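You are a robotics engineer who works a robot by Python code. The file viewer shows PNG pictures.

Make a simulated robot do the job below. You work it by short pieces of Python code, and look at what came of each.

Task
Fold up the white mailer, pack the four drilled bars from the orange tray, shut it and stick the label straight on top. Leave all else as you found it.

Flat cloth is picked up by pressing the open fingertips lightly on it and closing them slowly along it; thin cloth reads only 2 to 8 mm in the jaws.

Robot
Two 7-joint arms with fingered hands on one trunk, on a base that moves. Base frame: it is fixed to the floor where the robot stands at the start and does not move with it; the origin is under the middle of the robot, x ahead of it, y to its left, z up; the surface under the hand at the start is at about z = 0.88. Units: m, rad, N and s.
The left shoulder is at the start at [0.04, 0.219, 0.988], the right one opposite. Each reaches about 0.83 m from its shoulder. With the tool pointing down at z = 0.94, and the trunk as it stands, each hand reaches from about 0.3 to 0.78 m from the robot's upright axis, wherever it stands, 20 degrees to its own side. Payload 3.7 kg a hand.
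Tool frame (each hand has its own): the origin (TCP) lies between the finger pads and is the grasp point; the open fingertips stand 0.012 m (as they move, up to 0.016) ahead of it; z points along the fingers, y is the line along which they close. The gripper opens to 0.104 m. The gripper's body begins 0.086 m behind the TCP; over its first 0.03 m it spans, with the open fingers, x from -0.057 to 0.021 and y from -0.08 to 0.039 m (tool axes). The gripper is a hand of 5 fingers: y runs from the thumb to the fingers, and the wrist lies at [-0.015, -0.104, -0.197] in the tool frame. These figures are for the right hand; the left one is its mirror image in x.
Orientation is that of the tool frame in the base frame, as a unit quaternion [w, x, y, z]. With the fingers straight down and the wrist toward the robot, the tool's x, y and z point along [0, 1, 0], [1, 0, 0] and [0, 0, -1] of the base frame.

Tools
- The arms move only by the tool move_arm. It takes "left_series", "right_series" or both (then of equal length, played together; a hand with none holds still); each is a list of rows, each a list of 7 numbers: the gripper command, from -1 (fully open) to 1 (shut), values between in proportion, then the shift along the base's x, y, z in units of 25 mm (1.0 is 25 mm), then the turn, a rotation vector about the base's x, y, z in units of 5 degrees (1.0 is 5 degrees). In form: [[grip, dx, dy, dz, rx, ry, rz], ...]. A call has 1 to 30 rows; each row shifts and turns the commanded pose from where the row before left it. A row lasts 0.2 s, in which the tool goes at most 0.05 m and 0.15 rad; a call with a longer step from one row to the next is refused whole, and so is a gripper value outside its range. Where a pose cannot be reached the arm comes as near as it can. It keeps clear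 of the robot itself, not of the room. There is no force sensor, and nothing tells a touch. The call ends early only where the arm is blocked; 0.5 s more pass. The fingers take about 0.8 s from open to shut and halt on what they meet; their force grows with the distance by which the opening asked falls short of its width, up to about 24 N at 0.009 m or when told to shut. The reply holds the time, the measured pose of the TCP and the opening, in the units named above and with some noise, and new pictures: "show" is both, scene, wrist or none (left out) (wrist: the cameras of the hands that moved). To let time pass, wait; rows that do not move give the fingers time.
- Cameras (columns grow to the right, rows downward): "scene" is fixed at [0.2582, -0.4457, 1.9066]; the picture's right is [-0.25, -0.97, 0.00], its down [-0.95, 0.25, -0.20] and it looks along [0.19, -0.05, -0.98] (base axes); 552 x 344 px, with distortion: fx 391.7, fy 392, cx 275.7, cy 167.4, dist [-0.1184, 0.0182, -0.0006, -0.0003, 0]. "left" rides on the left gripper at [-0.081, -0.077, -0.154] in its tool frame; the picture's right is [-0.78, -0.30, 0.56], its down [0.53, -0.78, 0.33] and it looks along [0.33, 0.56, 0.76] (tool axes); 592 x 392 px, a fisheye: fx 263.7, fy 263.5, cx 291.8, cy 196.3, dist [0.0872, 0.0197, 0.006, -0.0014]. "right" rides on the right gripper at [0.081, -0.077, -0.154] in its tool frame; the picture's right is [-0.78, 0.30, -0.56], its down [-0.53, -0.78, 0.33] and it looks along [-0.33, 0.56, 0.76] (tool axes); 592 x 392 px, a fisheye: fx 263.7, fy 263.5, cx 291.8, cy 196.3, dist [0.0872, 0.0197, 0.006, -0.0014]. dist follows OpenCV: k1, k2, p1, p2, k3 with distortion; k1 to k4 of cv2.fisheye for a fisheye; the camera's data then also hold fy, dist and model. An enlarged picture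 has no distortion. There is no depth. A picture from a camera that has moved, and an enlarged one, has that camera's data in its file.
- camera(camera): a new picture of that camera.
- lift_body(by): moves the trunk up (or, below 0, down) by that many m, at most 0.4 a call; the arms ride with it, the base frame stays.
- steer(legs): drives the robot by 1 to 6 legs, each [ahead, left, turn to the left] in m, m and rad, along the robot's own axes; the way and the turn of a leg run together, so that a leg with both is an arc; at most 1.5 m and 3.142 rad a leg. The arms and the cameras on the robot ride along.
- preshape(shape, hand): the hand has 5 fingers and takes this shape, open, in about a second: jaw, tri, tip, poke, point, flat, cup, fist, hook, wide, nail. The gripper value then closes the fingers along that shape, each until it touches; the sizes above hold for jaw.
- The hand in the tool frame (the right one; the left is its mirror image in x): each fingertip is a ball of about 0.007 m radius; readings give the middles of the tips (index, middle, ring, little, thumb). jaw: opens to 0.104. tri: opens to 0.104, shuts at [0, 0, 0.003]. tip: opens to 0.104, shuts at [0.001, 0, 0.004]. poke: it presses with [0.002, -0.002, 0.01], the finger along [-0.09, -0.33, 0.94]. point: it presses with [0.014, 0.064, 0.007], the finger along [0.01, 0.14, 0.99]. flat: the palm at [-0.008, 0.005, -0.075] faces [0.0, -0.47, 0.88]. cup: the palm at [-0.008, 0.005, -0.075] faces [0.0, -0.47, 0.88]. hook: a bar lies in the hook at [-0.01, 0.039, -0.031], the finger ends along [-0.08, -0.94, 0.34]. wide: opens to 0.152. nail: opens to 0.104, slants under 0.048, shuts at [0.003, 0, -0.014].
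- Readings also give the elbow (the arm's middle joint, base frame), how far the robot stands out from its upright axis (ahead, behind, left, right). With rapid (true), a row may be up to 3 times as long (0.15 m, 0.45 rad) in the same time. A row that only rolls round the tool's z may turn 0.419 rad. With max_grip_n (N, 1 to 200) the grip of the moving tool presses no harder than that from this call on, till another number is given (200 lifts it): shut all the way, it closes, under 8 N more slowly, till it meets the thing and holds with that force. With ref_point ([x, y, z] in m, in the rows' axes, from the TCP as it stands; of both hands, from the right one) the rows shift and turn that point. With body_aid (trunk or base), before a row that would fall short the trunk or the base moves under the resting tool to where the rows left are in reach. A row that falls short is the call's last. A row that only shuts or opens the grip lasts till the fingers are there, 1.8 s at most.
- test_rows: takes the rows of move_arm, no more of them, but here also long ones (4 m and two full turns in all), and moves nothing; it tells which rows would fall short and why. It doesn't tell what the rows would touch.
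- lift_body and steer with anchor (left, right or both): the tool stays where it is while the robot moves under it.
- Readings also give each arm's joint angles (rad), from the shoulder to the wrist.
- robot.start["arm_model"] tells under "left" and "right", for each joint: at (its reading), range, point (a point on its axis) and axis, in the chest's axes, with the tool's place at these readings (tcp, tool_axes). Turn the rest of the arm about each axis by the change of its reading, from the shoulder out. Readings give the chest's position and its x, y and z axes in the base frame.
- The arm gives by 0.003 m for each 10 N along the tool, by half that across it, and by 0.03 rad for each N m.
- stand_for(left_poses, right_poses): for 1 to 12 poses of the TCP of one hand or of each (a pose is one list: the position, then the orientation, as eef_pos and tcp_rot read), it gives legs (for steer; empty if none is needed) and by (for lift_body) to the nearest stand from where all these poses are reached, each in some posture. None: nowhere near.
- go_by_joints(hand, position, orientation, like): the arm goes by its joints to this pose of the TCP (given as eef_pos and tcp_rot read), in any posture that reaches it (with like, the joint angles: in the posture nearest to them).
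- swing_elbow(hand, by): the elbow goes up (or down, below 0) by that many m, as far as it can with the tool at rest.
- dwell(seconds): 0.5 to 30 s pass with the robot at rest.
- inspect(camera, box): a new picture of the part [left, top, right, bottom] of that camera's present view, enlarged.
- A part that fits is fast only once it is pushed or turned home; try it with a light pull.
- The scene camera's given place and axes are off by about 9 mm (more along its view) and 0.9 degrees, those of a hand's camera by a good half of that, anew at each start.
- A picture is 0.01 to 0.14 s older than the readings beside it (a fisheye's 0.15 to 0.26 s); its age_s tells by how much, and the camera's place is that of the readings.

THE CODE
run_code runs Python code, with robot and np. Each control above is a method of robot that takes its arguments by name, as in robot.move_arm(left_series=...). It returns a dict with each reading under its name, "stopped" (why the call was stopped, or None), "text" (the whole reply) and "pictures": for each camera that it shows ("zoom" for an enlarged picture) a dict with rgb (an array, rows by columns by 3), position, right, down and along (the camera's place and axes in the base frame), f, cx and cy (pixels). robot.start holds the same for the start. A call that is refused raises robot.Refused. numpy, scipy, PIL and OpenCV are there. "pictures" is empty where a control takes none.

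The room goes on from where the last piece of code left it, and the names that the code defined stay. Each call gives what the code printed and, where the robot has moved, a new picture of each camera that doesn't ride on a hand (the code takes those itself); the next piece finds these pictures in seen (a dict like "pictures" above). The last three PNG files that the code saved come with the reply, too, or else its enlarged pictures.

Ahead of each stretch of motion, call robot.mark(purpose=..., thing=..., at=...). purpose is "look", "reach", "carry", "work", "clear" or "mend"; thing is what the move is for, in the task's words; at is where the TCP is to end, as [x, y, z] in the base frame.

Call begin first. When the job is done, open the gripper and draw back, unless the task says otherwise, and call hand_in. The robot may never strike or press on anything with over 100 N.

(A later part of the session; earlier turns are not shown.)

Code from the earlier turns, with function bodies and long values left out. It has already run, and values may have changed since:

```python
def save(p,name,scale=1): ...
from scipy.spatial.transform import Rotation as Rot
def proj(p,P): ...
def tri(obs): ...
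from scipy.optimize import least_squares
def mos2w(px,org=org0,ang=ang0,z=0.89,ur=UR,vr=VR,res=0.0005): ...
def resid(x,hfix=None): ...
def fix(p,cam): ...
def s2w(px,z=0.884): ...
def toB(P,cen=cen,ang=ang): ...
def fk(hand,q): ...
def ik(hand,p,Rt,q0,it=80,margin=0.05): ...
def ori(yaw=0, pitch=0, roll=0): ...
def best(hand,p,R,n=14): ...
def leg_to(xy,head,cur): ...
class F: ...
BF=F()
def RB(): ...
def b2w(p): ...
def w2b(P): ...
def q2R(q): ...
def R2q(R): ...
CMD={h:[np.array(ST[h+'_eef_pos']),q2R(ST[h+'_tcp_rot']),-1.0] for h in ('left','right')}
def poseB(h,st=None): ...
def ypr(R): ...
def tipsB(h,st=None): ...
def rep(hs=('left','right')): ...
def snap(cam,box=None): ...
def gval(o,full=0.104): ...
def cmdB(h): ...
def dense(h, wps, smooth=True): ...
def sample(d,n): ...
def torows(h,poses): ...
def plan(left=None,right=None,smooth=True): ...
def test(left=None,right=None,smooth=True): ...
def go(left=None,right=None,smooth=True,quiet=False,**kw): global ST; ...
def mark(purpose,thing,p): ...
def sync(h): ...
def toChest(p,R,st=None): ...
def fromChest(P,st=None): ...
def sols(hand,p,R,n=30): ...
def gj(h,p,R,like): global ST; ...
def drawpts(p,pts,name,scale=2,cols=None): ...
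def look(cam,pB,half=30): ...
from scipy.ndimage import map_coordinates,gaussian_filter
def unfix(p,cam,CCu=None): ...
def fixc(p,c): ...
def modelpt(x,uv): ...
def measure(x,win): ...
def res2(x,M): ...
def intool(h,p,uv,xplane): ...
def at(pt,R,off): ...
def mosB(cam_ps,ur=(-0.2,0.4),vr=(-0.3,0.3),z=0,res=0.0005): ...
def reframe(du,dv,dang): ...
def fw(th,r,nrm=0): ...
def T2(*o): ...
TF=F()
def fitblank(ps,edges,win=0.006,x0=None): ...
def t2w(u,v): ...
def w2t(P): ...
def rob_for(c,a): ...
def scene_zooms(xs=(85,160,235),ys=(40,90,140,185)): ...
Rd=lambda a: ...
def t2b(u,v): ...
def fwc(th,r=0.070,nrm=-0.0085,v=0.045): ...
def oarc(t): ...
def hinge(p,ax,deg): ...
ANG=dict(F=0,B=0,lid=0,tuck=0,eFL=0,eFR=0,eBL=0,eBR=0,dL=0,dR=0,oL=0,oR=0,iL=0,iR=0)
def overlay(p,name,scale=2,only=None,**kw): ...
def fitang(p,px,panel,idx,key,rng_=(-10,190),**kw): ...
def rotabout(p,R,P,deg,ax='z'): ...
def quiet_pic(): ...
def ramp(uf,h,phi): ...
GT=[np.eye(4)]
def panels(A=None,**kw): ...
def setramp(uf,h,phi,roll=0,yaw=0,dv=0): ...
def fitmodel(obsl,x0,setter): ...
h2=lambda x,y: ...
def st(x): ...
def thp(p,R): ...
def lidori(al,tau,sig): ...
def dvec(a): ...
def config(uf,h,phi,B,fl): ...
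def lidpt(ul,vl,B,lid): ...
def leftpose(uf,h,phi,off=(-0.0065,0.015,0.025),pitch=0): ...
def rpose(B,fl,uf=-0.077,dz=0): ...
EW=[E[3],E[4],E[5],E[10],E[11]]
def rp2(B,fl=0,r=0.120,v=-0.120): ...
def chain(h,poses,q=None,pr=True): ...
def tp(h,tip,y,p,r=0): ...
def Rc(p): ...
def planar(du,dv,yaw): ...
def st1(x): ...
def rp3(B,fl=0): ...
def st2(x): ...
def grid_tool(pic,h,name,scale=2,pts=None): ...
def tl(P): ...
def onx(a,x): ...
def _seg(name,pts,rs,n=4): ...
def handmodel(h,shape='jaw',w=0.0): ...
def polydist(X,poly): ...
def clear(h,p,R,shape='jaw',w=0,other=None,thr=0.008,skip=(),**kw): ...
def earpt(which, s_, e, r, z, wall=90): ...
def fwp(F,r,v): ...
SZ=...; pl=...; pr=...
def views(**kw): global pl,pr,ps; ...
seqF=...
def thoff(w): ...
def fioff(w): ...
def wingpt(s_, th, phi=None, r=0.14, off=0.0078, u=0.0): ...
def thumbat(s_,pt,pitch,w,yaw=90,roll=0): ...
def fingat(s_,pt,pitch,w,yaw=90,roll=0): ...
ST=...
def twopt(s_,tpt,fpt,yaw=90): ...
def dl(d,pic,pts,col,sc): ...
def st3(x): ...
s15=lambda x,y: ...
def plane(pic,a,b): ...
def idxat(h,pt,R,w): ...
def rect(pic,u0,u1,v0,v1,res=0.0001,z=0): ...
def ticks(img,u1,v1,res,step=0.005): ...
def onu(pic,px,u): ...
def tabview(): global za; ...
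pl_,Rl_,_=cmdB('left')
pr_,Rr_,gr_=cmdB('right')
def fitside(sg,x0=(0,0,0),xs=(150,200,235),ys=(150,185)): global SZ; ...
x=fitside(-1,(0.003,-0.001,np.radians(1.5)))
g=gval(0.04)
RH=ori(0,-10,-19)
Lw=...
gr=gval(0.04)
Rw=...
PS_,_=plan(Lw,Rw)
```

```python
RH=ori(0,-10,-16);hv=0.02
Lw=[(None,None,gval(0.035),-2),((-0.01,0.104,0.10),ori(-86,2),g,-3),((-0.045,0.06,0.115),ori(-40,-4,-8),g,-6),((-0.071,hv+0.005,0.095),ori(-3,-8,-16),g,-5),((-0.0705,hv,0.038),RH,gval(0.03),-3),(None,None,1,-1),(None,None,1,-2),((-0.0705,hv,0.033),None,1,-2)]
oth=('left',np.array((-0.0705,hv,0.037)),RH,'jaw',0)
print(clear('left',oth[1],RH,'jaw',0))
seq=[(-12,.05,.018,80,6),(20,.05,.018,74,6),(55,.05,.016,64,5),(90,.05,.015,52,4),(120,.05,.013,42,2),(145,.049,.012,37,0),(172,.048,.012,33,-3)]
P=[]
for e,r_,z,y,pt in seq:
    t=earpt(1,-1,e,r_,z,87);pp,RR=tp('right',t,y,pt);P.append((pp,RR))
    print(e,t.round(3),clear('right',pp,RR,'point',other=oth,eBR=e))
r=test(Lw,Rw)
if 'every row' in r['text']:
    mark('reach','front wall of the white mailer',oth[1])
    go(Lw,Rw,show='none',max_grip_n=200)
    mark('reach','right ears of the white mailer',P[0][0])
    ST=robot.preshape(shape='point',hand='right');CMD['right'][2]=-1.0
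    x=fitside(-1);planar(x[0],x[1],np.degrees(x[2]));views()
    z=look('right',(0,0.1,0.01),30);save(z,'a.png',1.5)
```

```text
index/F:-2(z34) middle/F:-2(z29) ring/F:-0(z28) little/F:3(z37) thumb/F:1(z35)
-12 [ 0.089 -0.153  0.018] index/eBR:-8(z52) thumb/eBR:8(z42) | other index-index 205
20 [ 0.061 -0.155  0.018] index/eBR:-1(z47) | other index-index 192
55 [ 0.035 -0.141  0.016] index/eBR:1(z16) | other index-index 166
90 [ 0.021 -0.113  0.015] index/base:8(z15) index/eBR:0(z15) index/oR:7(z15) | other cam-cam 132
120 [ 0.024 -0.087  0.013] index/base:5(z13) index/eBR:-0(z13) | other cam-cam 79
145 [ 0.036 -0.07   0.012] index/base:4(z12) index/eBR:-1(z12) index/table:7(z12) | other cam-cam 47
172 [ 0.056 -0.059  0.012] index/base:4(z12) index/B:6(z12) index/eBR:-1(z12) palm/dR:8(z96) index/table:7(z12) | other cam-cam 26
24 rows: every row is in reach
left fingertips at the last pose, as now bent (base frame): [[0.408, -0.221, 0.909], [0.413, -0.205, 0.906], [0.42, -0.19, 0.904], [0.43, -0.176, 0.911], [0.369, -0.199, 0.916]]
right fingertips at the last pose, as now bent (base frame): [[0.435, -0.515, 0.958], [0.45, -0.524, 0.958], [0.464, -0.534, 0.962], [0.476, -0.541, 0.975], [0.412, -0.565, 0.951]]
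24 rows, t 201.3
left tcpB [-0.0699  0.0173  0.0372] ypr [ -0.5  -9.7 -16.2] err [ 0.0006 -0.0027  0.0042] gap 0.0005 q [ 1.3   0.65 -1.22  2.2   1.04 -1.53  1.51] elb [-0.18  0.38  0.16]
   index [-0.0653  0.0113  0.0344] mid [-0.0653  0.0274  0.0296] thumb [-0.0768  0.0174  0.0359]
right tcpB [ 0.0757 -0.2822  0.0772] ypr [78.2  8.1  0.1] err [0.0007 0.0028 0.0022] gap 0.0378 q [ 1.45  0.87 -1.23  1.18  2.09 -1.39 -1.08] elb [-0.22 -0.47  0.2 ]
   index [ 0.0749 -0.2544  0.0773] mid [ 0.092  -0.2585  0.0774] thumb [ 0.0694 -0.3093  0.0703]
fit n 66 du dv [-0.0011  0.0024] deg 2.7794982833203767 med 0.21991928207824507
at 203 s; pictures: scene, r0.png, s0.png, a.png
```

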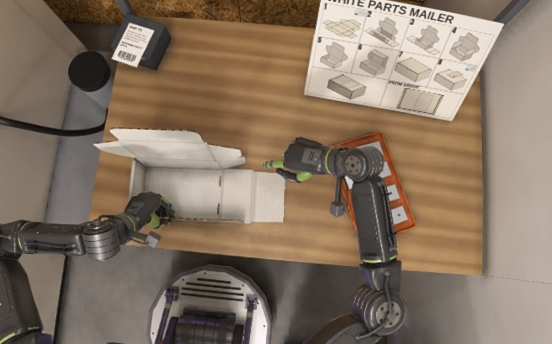

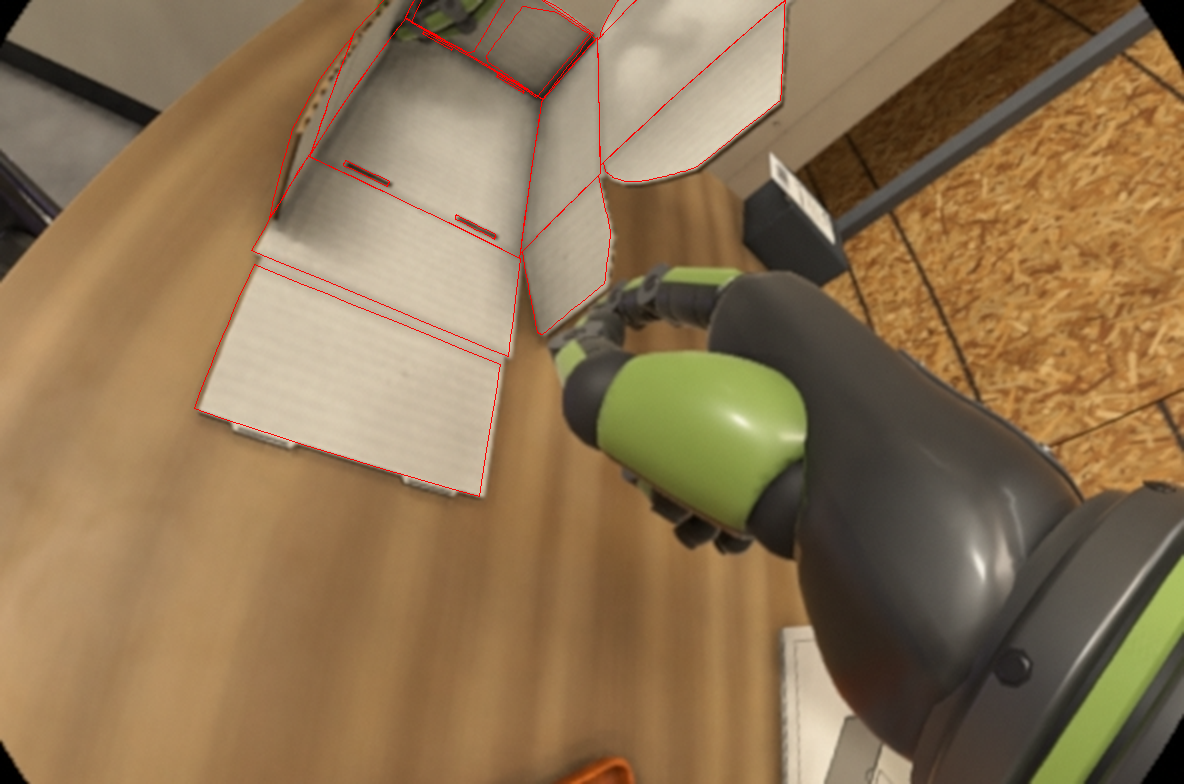

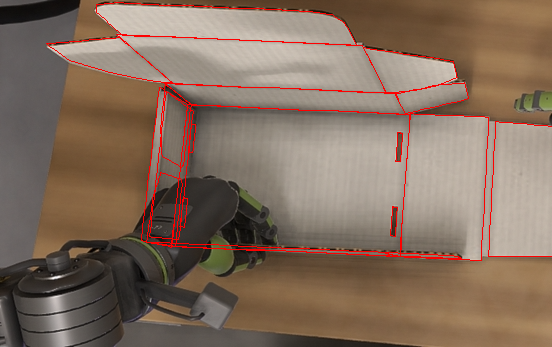

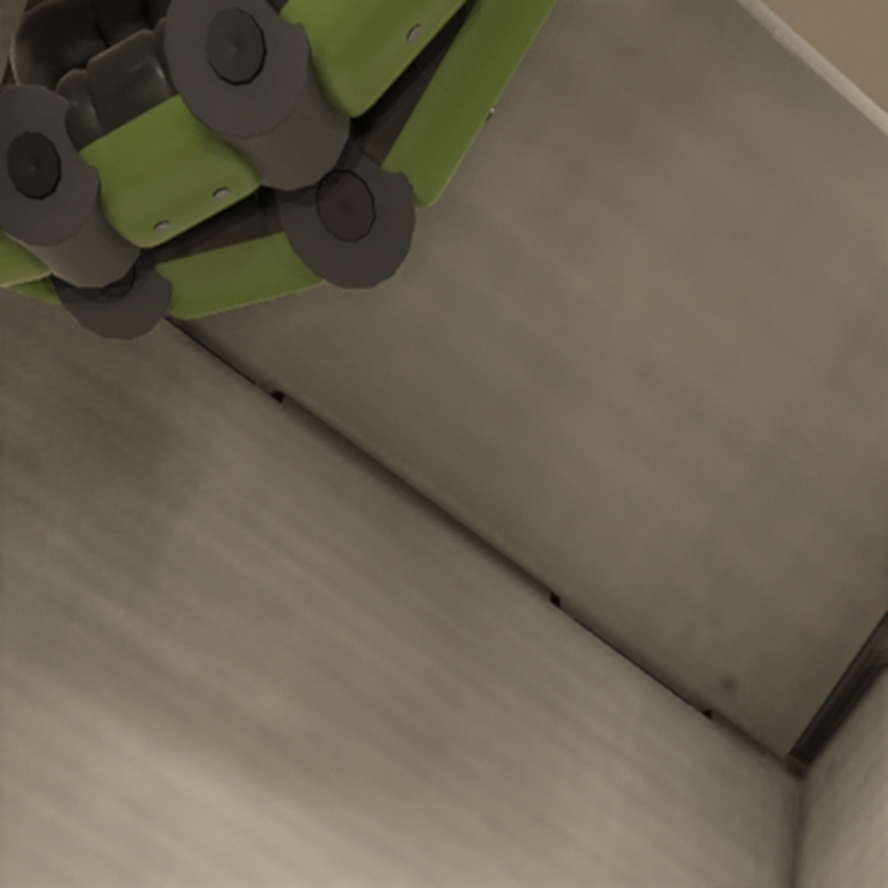

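```python
reframe(x[0],x[1],np.degrees(x[2]));GT[0]=np.eye(4);ANG.update(F=91)
oth=('left',*poseB('left'),'jaw',0)
P=[]
for e,r_,z,y,pt in seq:
    t=earpt(1,-1,e,r_,z,87);pp,RR=tp('right',t,y,pt);P.append((pp,RR))
print(clear('right',*P[-1],'point',other=oth,eBR=172))
Rw=[(*tp('right',(0.108,-0.19,0.036),82,6),-1,0.03),(*tp('right',(0.107,-0.153,0.02),82,6),-1,0.022)]
for (pp,RR) in P[:-1]: Rw.append((pp,RR,-1,0.022))
Rw+=[(P[-1][0]+[0.001,0,0],P[-1][1],-1,0.015),(None,None,-1,-2)]
r=test(None,Rw)
if 'every row' in r['text']:
    mark('work','back right ear of the white mailer',P[-1][0])
    go(None,Rw,show='none')
    views(eBR=170)
```

```text
index/base:4(z12) index/B:6(z12) index/eBR:-1(z12) palm/dR:8(z96) index/table:7(z12) | other cam-cam 28
17 rows: every row is in reach
right fingertips at the last pose, as now bent (base frame): [[0.49, -0.319, 0.896], [0.431, -0.361, 0.951], [0.433, -0.376, 0.959], [0.436, -0.386, 0.961], [0.461, -0.323, 0.922]]
17 rows, t 206.6
right tcpB [ 0.0143 -0.1031  0.0166] ypr [33.3 -3.3 -0. ] err [0.0013 0.0021 0.0013] gap 0.0002 q [ 1.49  0.7  -1.48  1.88  1.2  -1.13  0.61] elb [-0.2  -0.42  0.2 ]
   index [ 0.0587 -0.0554  0.0133] mid [ 0.017  -0.1135  0.075 ] thumb [ 0.0313 -0.0704  0.0413]
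at 207 s; pictures: scene, l0.png, r0.png, s0.png
```

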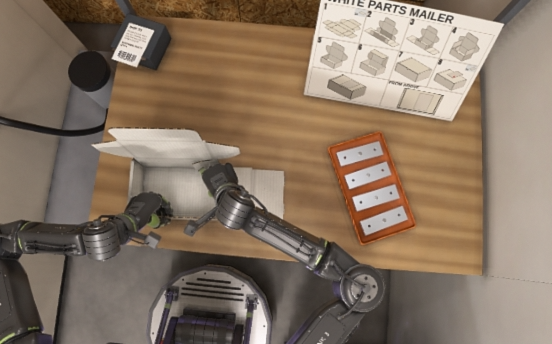

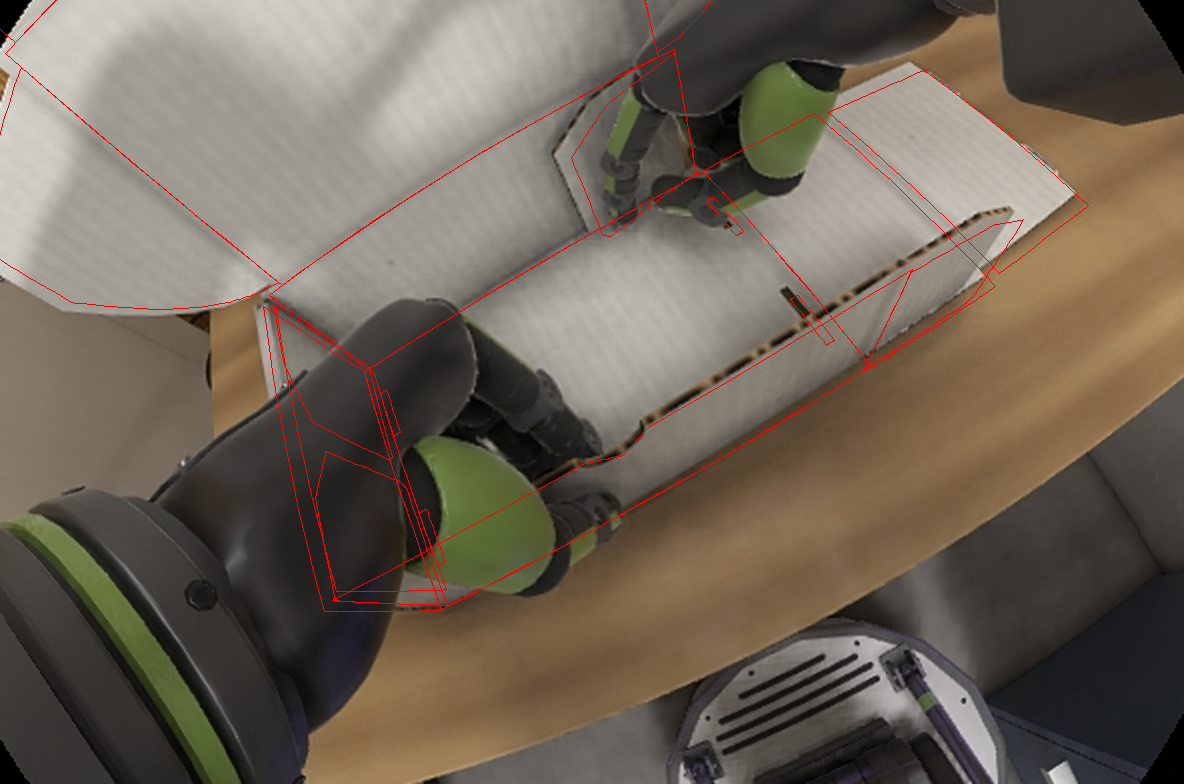

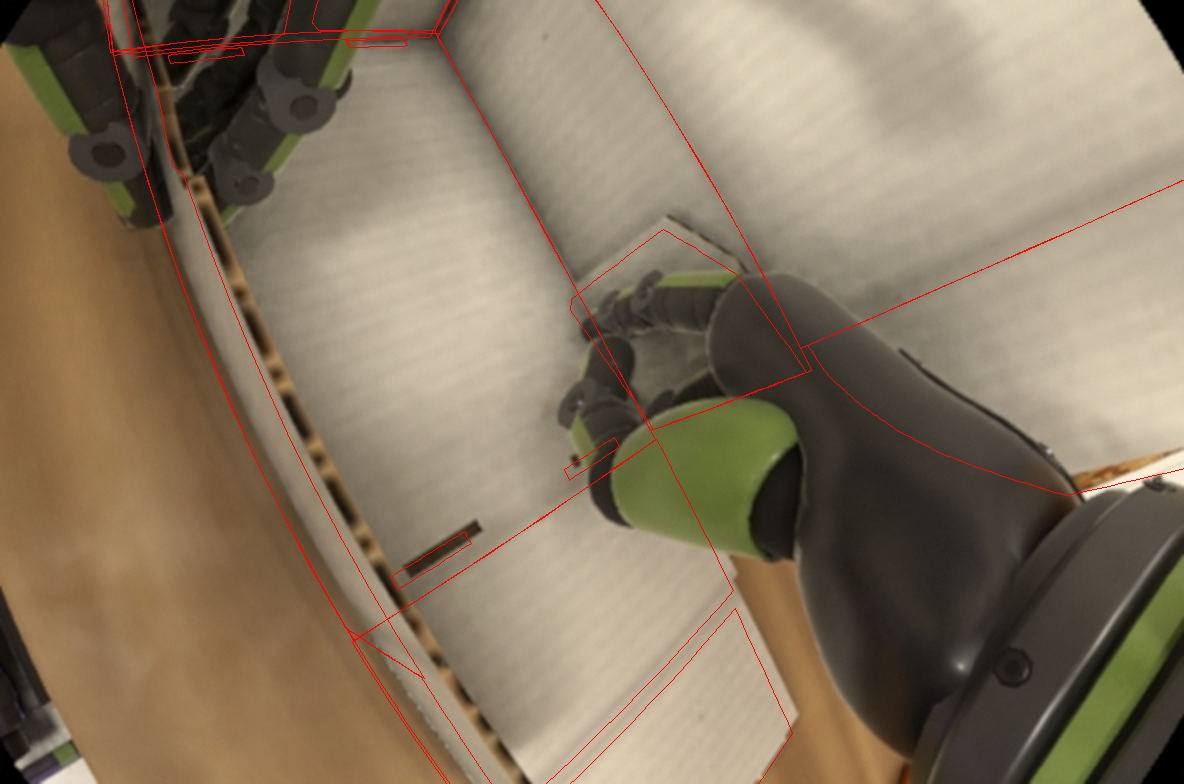

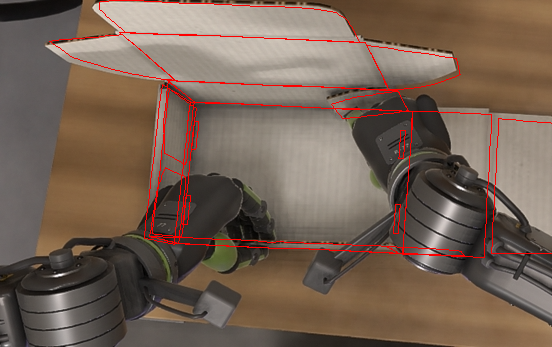

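```python
Rw=[(*tp('right',earpt(1,-1,135,.049,.014,87),38,0),-1,0.025),(*tp('right',earpt(1,-1,90,.05,.022,87),48,0),-1,0.025),(*tp('right',(0.0,-0.15,0.036),58,-3),-1),(*tp('right',(-0.045,-0.192,0.042),66,-8),-1),(*tp('right',(-0.085,-0.183,0.04),70,-8),-1,0.03),(*tp('right',(-0.086,-0.157,0.037),70,-8),-1,0.025)]
r=test(None,Rw)
if 'every row' in r['text']:
    mark('reach','front right ear of the white mailer',Rw[-1][0])
    go(None,Rw,show='none')
    x=fitside(-1,(0,0.001,0.02));planar(x[0],x[1],np.degrees(x[2]));views(eBR=92)
```

```text
9 rows: every row is in reach
right fingertips at the last pose, as now bent (base frame): [[0.323, -0.37, 0.92], [0.306, -0.434, 0.987], [0.317, -0.445, 0.992], [0.327, -0.452, 0.996], [0.304, -0.391, 0.951]]
9 rows, t 208.8
right tcpB [-0.0918 -0.2188  0.0469] ypr [70.3 -7.9 -0.1] err [0.0017 0.0014 0.0012] gap 0.0958 q [ 1.48  1.12 -1.35  2.05  1.77 -1.23 -0.36] elb [-0.3  -0.51  0.22]
   index [-0.083  -0.1562  0.039 ] mid [-0.0819 -0.2209  0.1054] thumb [-0.0973 -0.1806  0.0689]
fit n 46 du dv [0.0041 0.0026] deg 0.9967771391436142 med 0.11146217869417091
at 209 s; pictures: scene, l0.png, r0.png, s0.png
```

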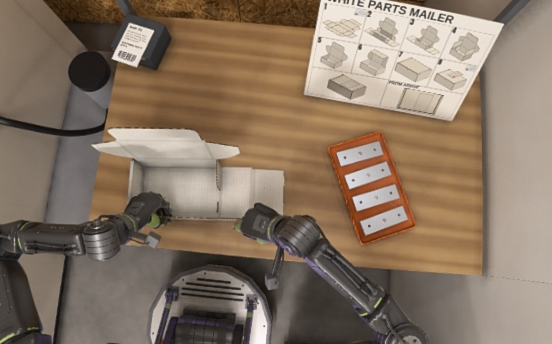

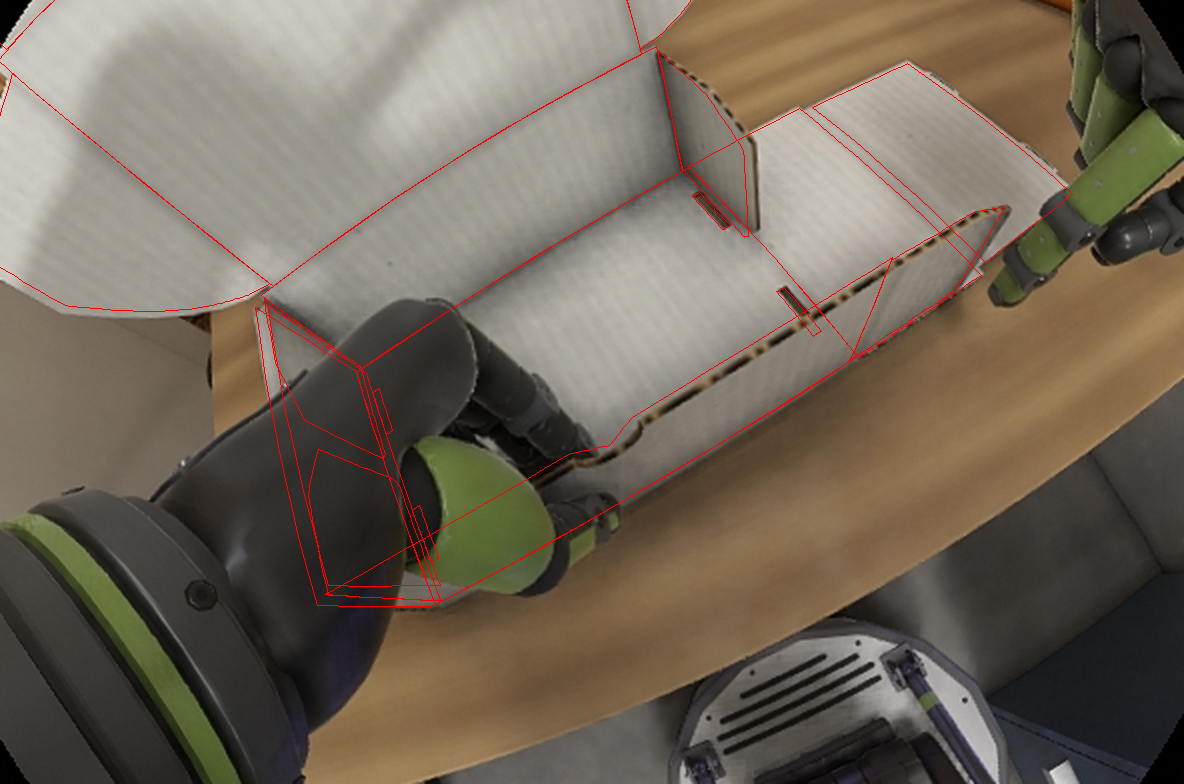

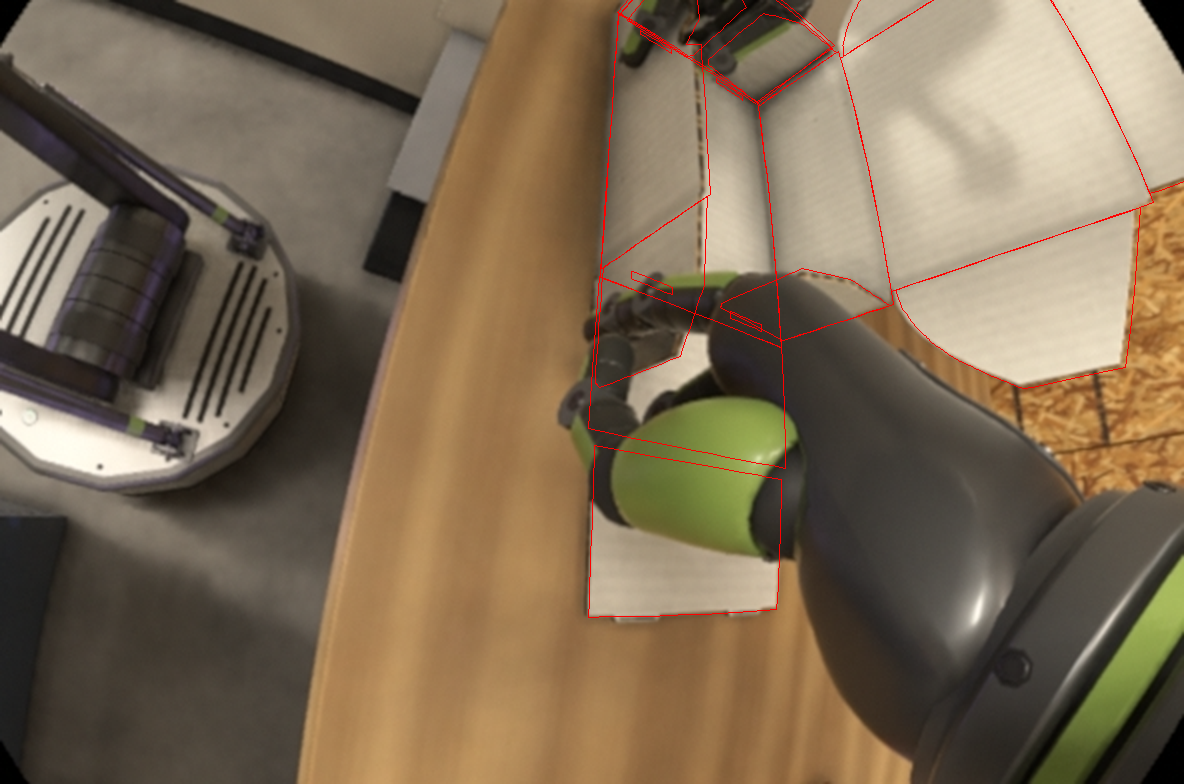

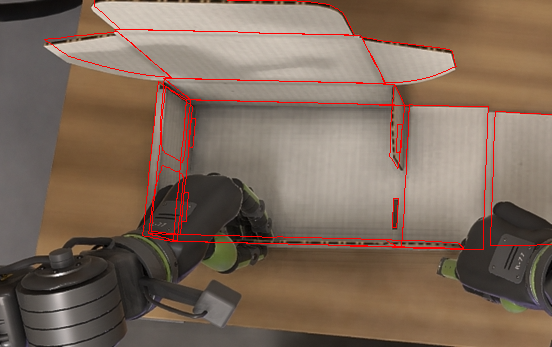

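```python
reframe(x[0]-0.001,x[1],np.degrees(x[2])+0.2);GT[0]=np.eye(4);ANG.update(F=90,eBR=88)
oth=('left',*poseB('left'),'jaw',0)
PF=[]
for e,r_,z,y,pt in seqF[:-1]+[(173,.046,.058,-70,-10)]:
    t=earpt(-1,-1,e,r_,z,90);pp,RR=tp('right',t,-y,pt);PF.append((pp,RR))
print(clear('right',*PF[-1],'point',other=oth,eFR=172))
Rw=[(a,b,-1,0.022) for a,b in PF]
r=test(None,Rw)
if 'every row' in r['text']:
    mark('work','front right ear of the white mailer',PF[-1][0])
    go(None,Rw+[(None,None,-1,-2)],show='none')
    views(eFR=170)
```

```text
index/F:3(z77) thumb/F:3(z90) index/eFR:-3(z72) thumb/eFR:6(z90) | other index-index 61
8 rows: every row is in reach
right fingertips at the last pose, as now bent (base frame): [[0.385, -0.288, 0.941], [0.37, -0.349, 1.01], [0.381, -0.359, 1.016], [0.391, -0.366, 1.019], [0.365, -0.306, 0.973]]
10 rows, t 210.9
right tcpB [-0.0632 -0.1223  0.0697] ypr [ 70.1 -10.    0. ] err [0.0012 0.0013 0.0008] gap 0.0 q [ 1.61  0.77 -1.42  1.91  1.72 -1.26 -0.14] elb [-0.22 -0.44  0.23]
   index [-0.054  -0.0586  0.0594] mid [-0.0524 -0.1225  0.1281] thumb [-0.0682 -0.0835  0.0905]
at 211 s; pictures: scene, l0.png, r0.png, s0.png
```

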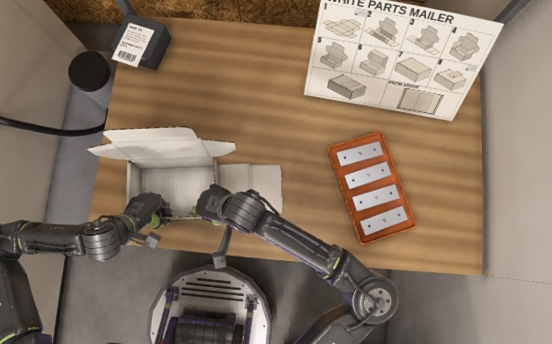

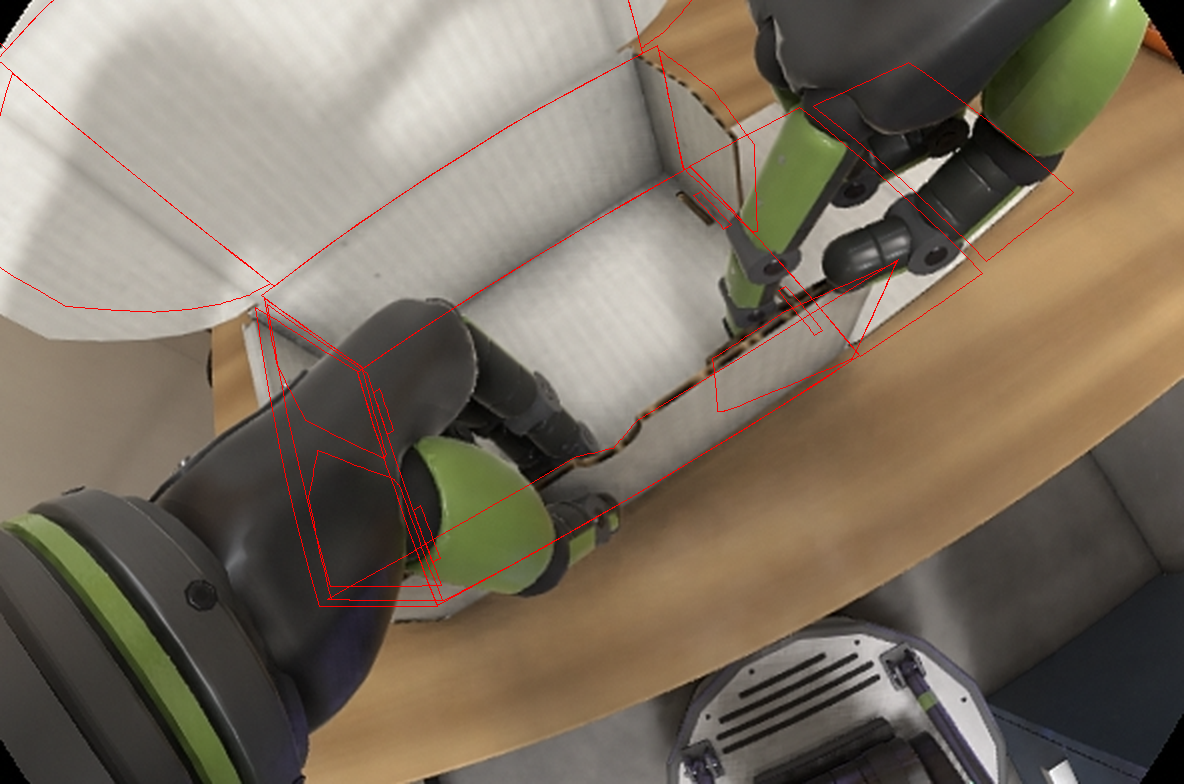

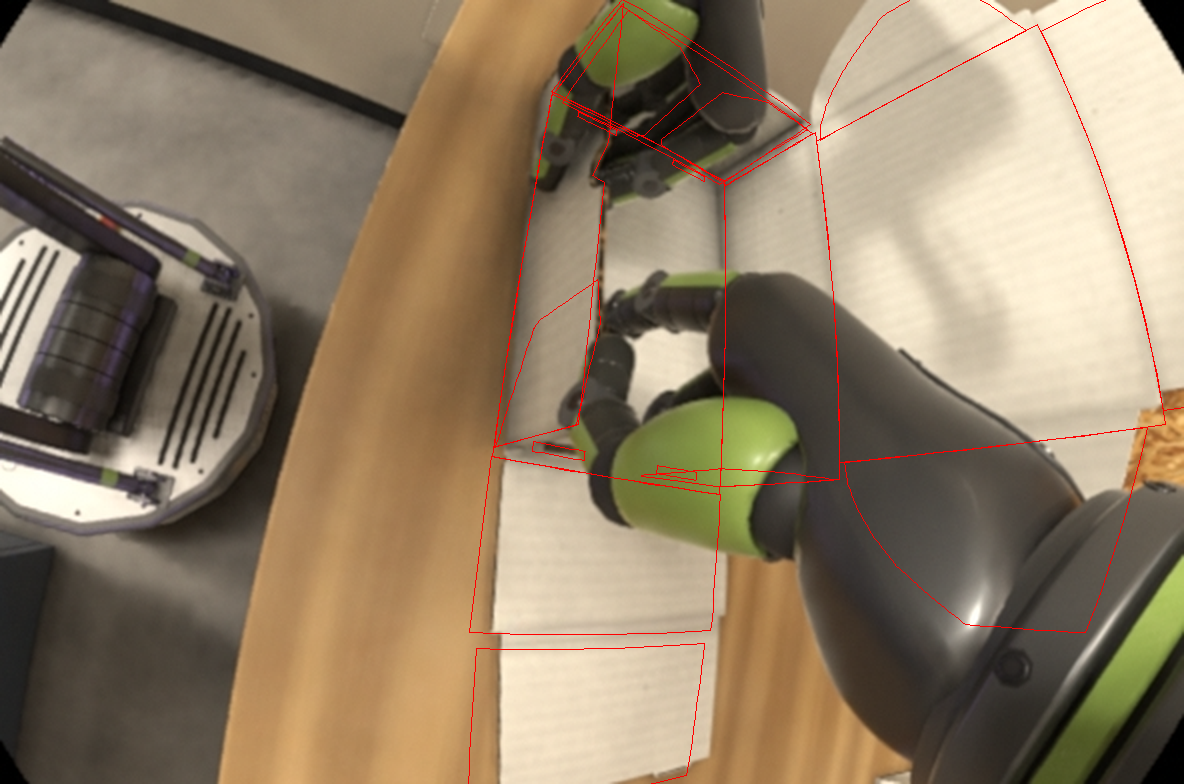

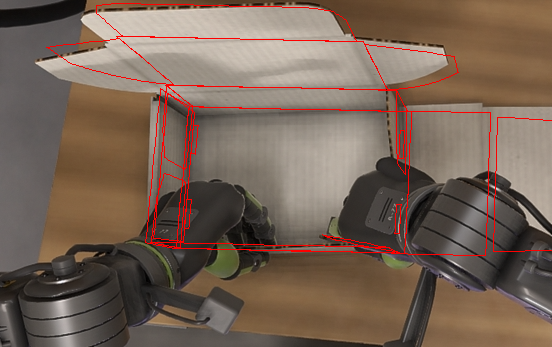

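```python
Rw=[(*PF[4],-1,0.025),(*tp('right',earpt(-1,-1,85,.048,.06,90)+[0.004,0,0],72,-6),-1,0.025),(*tp('right',(-0.01,-0.18,0.085),76,15),-1),((0.0,-0.305,0.072),ori(78,44),-1)]
q=chain('right',[(w[0],w[1]) for w in Rw])
r=test(None,Rw)
if 'every row' in r['text']:
    mark('reach','right wing of the white mailer',(0,-0.25,0.05))
    go(None,Rw,show='none')
    ST=robot.preshape(shape='jaw',hand='right');CMD['right'][2]=-1.0
    x=fitside(-1,(0.003,0.004,0.05));planar(x[0],x[1],np.degrees(x[2]));views(eFR=90)
```

```text
[-0.034 -0.152  0.069] [ 1.59  0.79 -1.41  1.78  1.76 -1.28 -0.3 ] e 0.0000 m 0.72 wr [-0.04 -0.22  0.28] elb [-0.23 -0.44  0.23] cam [-0.13 -0.17  0.23]
[-0.025 -0.181  0.067] [ 1.55  0.87 -1.38  1.74  1.83 -1.26 -0.47] e 0.0000 m 0.75 wr [-0.04 -0.26  0.27] elb [-0.25 -0.46  0.22] cam [-0.12 -0.21  0.23]
[-0.011 -0.242  0.069] [ 1.34  1.06 -1.22  1.58  2.2  -1.17 -1.01] e 0.0001 m 0.66 wr [-0.03 -0.39  0.23] elb [-0.31 -0.49  0.19] cam [-0.12 -0.33  0.2 ]
[ 0.    -0.305  0.072] [ 1.06  1.07 -1.05  1.19  2.74 -1.37 -1.56] e 0.0000 m 0.12 wr [-0.03 -0.52  0.14] elb [-0.32 -0.49  0.15] cam [-0.11 -0.45  0.13]
10 rows: every row is in reach
right fingertips at the last pose, as now bent (base frame): [[0.382, -0.491, 1.0], [0.36, -0.582, 0.992], [0.371, -0.594, 0.993], [0.38, -0.602, 0.996], [0.358, -0.526, 0.996]]
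10 rows, t 214.1
right tcpB [ 0.001  -0.3037  0.0733] ypr [78.2 43.8  0.3] err [0.001  0.0013 0.0013] gap 0.0 q [ 1.03  1.06 -0.98  1.22  2.7  -1.36 -1.52] elb [-0.32 -0.49  0.15]
   index [-0.0031 -0.2569  0.1164] mid [ 0.0019 -0.35    0.1105] thumb [-0.0157 -0.2964  0.1138]
fit n 42 du dv [-0.0024  0.0025] deg 3.5043219975533977 med 0.14289375036255914
at 215 s; pictures: scene, l0.png, r0.png, s0.png
```

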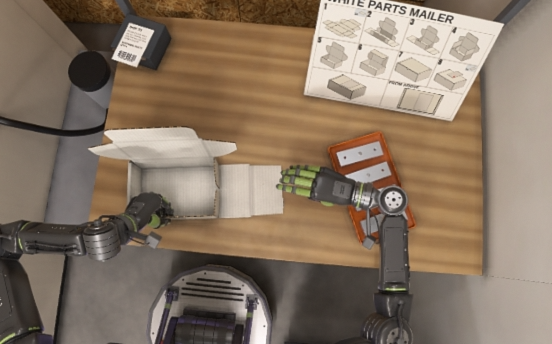

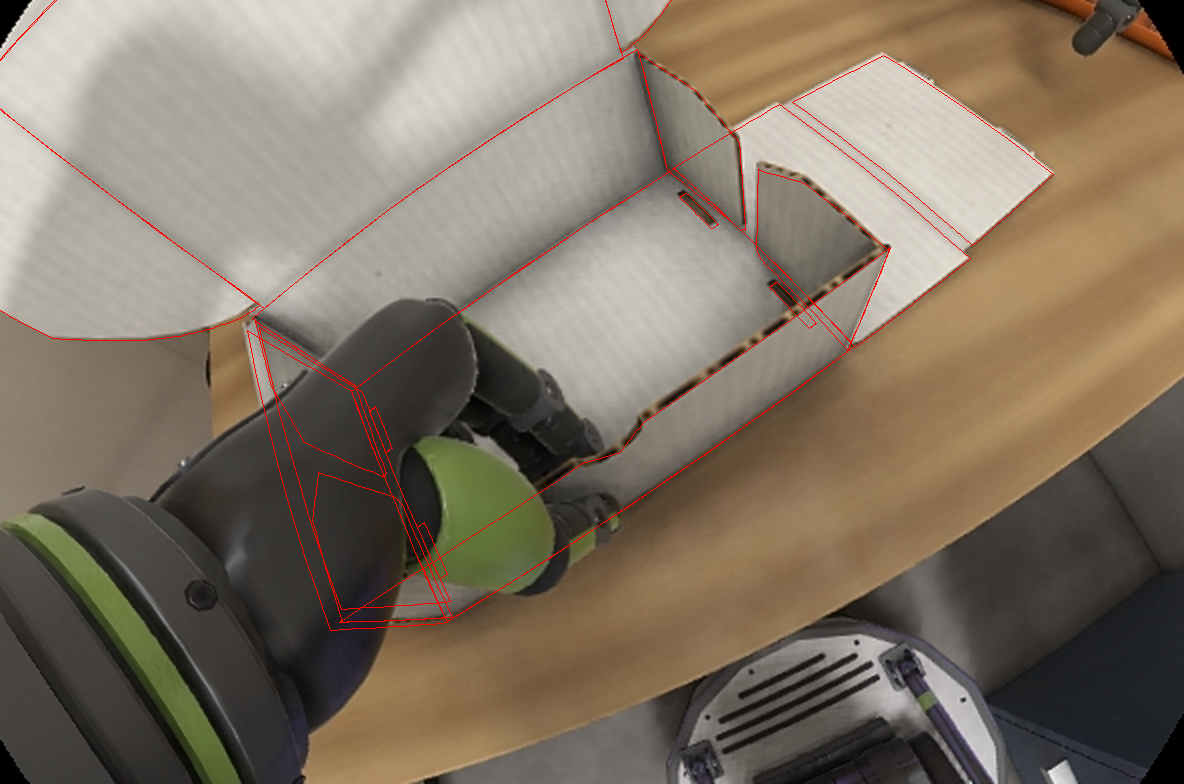

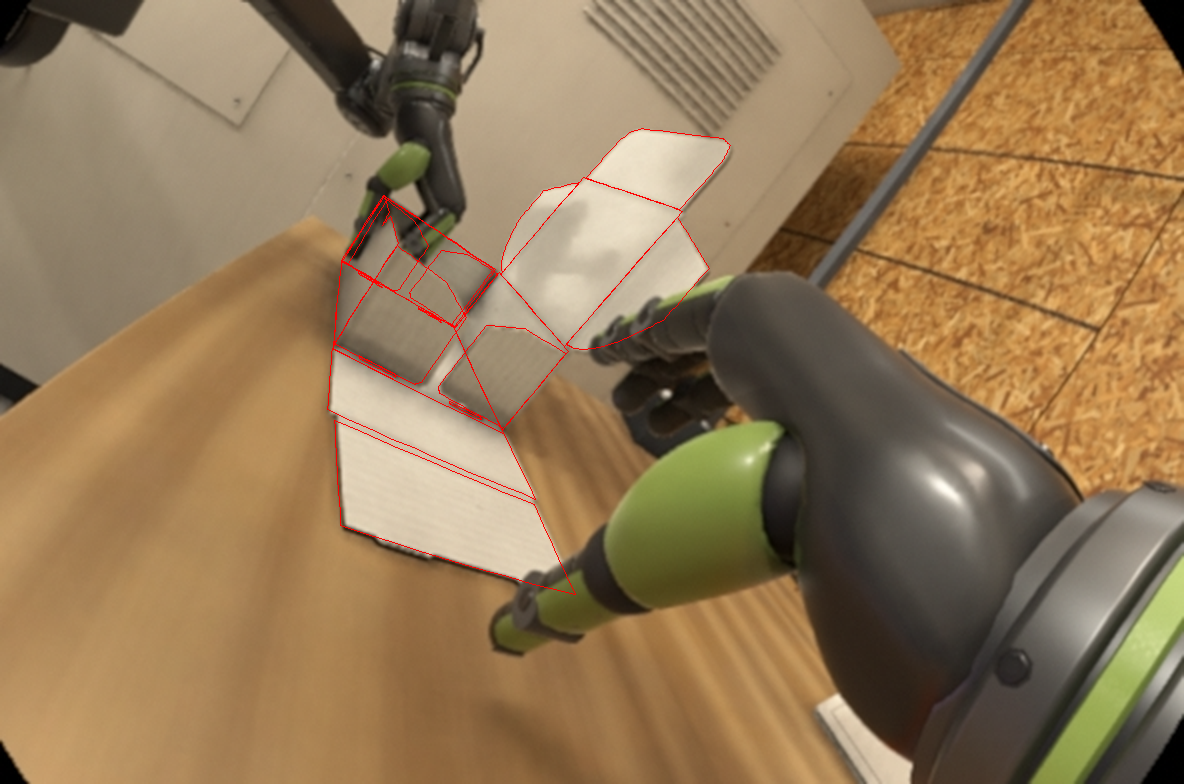

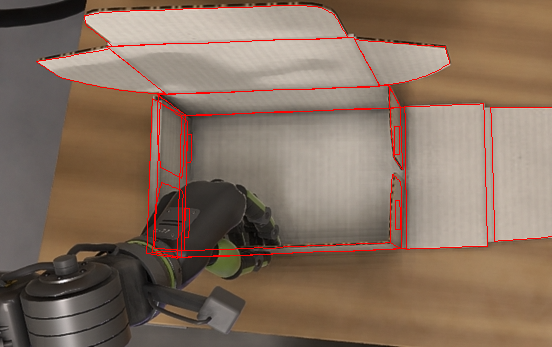

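```python
reframe(x[0],x[1],np.degrees(x[2]));GT[0]=np.eye(4);ANG.update(eFR=90)
HP=(cmdB('left')[0].copy(),cmdB('left')[1].copy());pm,_=poseB('left');print(HP[0],pm)
pu,Ru=rotabout(HP[0]+[0,0,0.0035],HP[1],(0,0.11,0),-7.5,'x')
Lw=[(HP[0]+[0,0,0.0035],HP[1],1,-1),(pu,Ru,1,-4)]
Rw=[(*thumbat(-1,(0,-0.30,0.022),50,0.05,74),-5)]
r=test(Lw,Rw)
if 'every row' in r['text']:
    mark('work','white mailer',pu)
    go(Lw,Rw,show='none')
    GT[0]=hinge((0,0.11,0),(-1,0,0),7.5);views()
```

```text
[-0.0676  0.0215  0.033 ] [-0.0676  0.0177  0.0372]
5 rows: every row is in reach
left fingertips at the last pose, as now bent (base frame): [[0.395, -0.209, 0.927], [0.4, -0.195, 0.922], [0.403, -0.178, 0.919], [0.413, -0.163, 0.923], [0.385, -0.199, 0.929]]
right fingertips at the last pose, as now bent (base frame): [[0.411, -0.479, 0.974], [0.427, -0.489, 0.971], [0.441, -0.498, 0.975], [0.446, -0.52, 0.981], [0.381, -0.549, 0.886]]
5 rows, t 217.4
left tcpB [-0.0677  0.0273  0.0483] ypr [ -8.   -8.9 -23.1] err [-0.0001  0.0003  0.0006] gap 0.0 q [ 1.24  0.75 -1.16  2.24  1.06 -1.41  1.5 ] elb [-0.15  0.41  0.15]
   index [-0.0626  0.0203  0.0465] mid [-0.0617  0.035   0.0407] thumb [-0.0751  0.0278  0.0473]
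right tcpB [ 0.0051 -0.2801  0.0488] ypr [74.1 49.8  0.2] err [-0.0001  0.0017 -0.0004] gap 0.0499 q [ 0.86  0.91 -0.74  1.14  2.61 -1.37 -1.54] elb [-0.33 -0.45  0.1 ]
   index [ 0.0066 -0.2557  0.0711] mid [ 0.0218 -0.2601  0.0714] thumb [-0.0002 -0.2976  0.0229]
at 217 s; pictures: scene, l0.png, r0.png, s0.png
```

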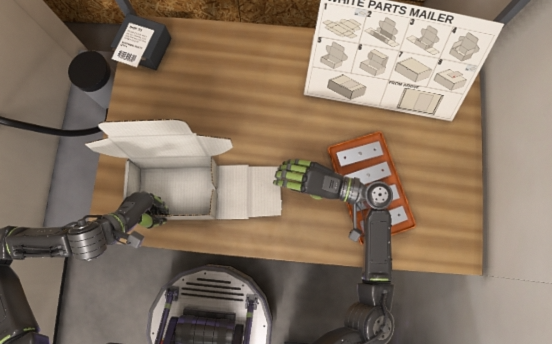

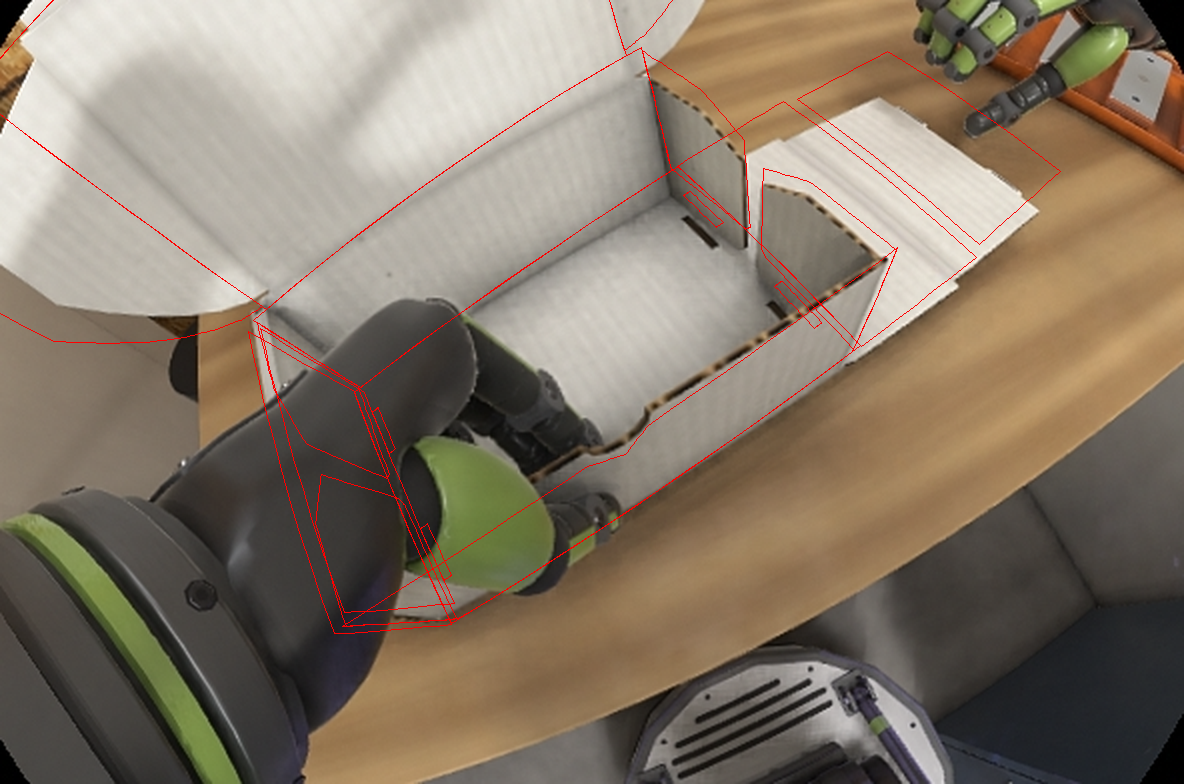

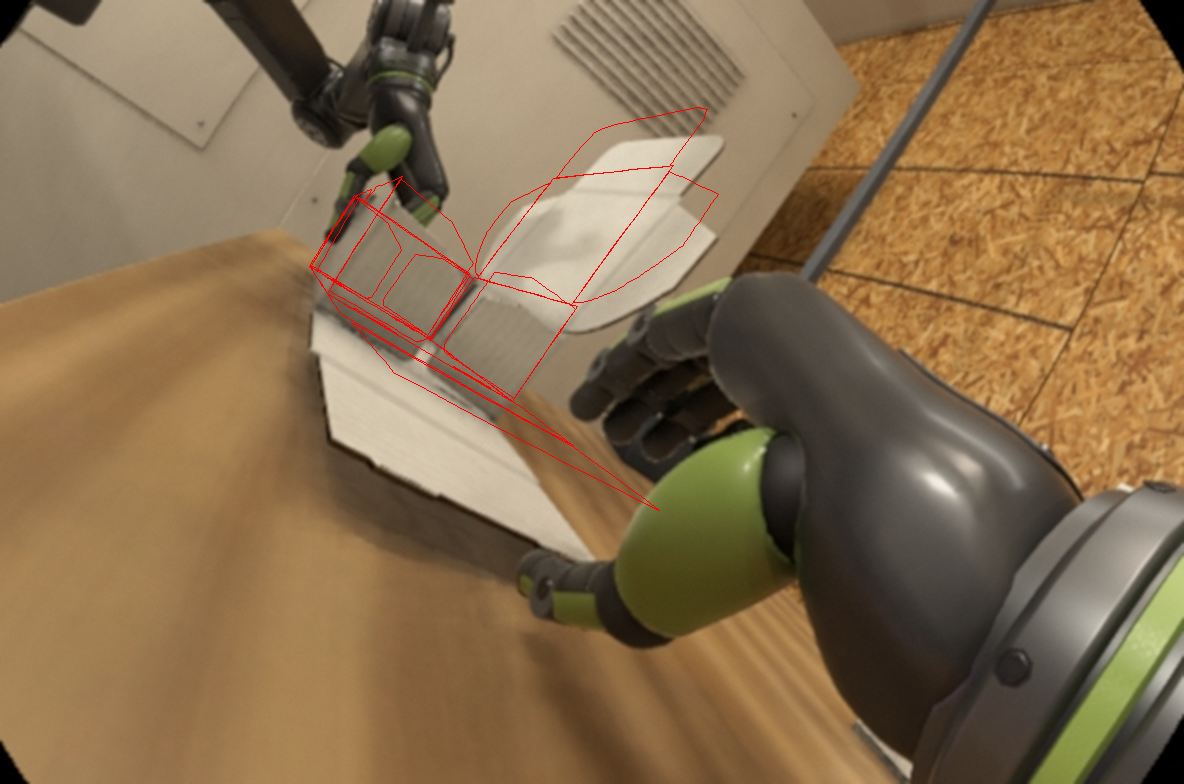

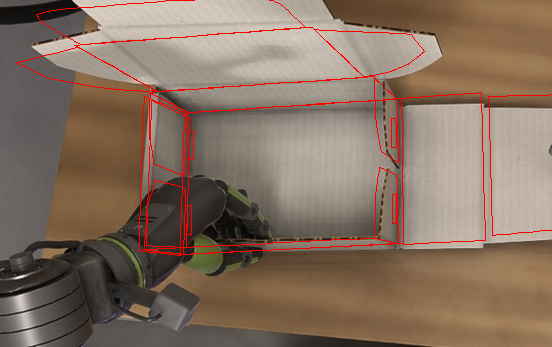

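```python
ob=[(pl,h2(1038,211),'iR',1,1),(pl,h2(879,98),'iR',2,1),(pl,h2(958,287),'oR',1,1),(pl,h2(886,259),'F',6+0,0),(pl,h2(650,78),'B',3,1),(pl,h2(683,219),'s0R',1,1),(pl,h2(763,184),'eFR',3,1),(pl,h2(745,246),'eBR',2,1),
(pr,h2(330,440),'iR',1,1),(pr,h2(311,349),'oR',1,1),(pr,h2(567,332),'B',3,1),(pr,h2(717,237),'dR',7,0.5),(pl,h2(250,318),'oL',2,0.7),(pl,h2(450,624),'oL',0,0.7)]
def sixdof(x):
    T=np.eye(4);T[:3,:3]=Rot.from_euler('xyz',x[3:6],degrees=True).as_matrix();T[:3,3]=x[:3];GT[0]=T
def st4(x): sixdof(x);return dict(oR=x[6])
s=fitmodel(ob,[0,0,0.005,-3,3,-2,-2],st4);print(s.x.round(4),s.fun.round(1))
kw=st4(s.x);print(panels(**kw)['iR'].round(4),panels(**kw)['base'].round(4));overlay(pl,'l0.png',2,**kw);overlay(pr,'r0.png',2,**kw)
```

```text
[ 0.0003  0.0032  0.0074 -3.3645  2.8734 -0.9954 -1.6611] [ 0.4  0.7  0.6  0.5  1.4 -0.5  0.   0.   0.3 -1.8  0.5 -0.  -0.7  2.3  1.   1.7  1.5  1.2  1.  -0.3  0.5 -0.1  0.4 -1.5  2.4  1.1 -4.1  0.3]
[[-0.0686 -0.1904  0.0197]
 [-0.0668 -0.2664  0.0218]
 [ 0.059  -0.2686  0.0155]
 [ 0.0632 -0.1927  0.013 ]] [[-0.0707 -0.1054  0.0173]
 [-0.0675  0.1142  0.0044]
 [ 0.0713  0.1118 -0.0025]
 [ 0.0681 -0.1078  0.0103]]
at 217 s; pictures: l0.png, r0.png
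```

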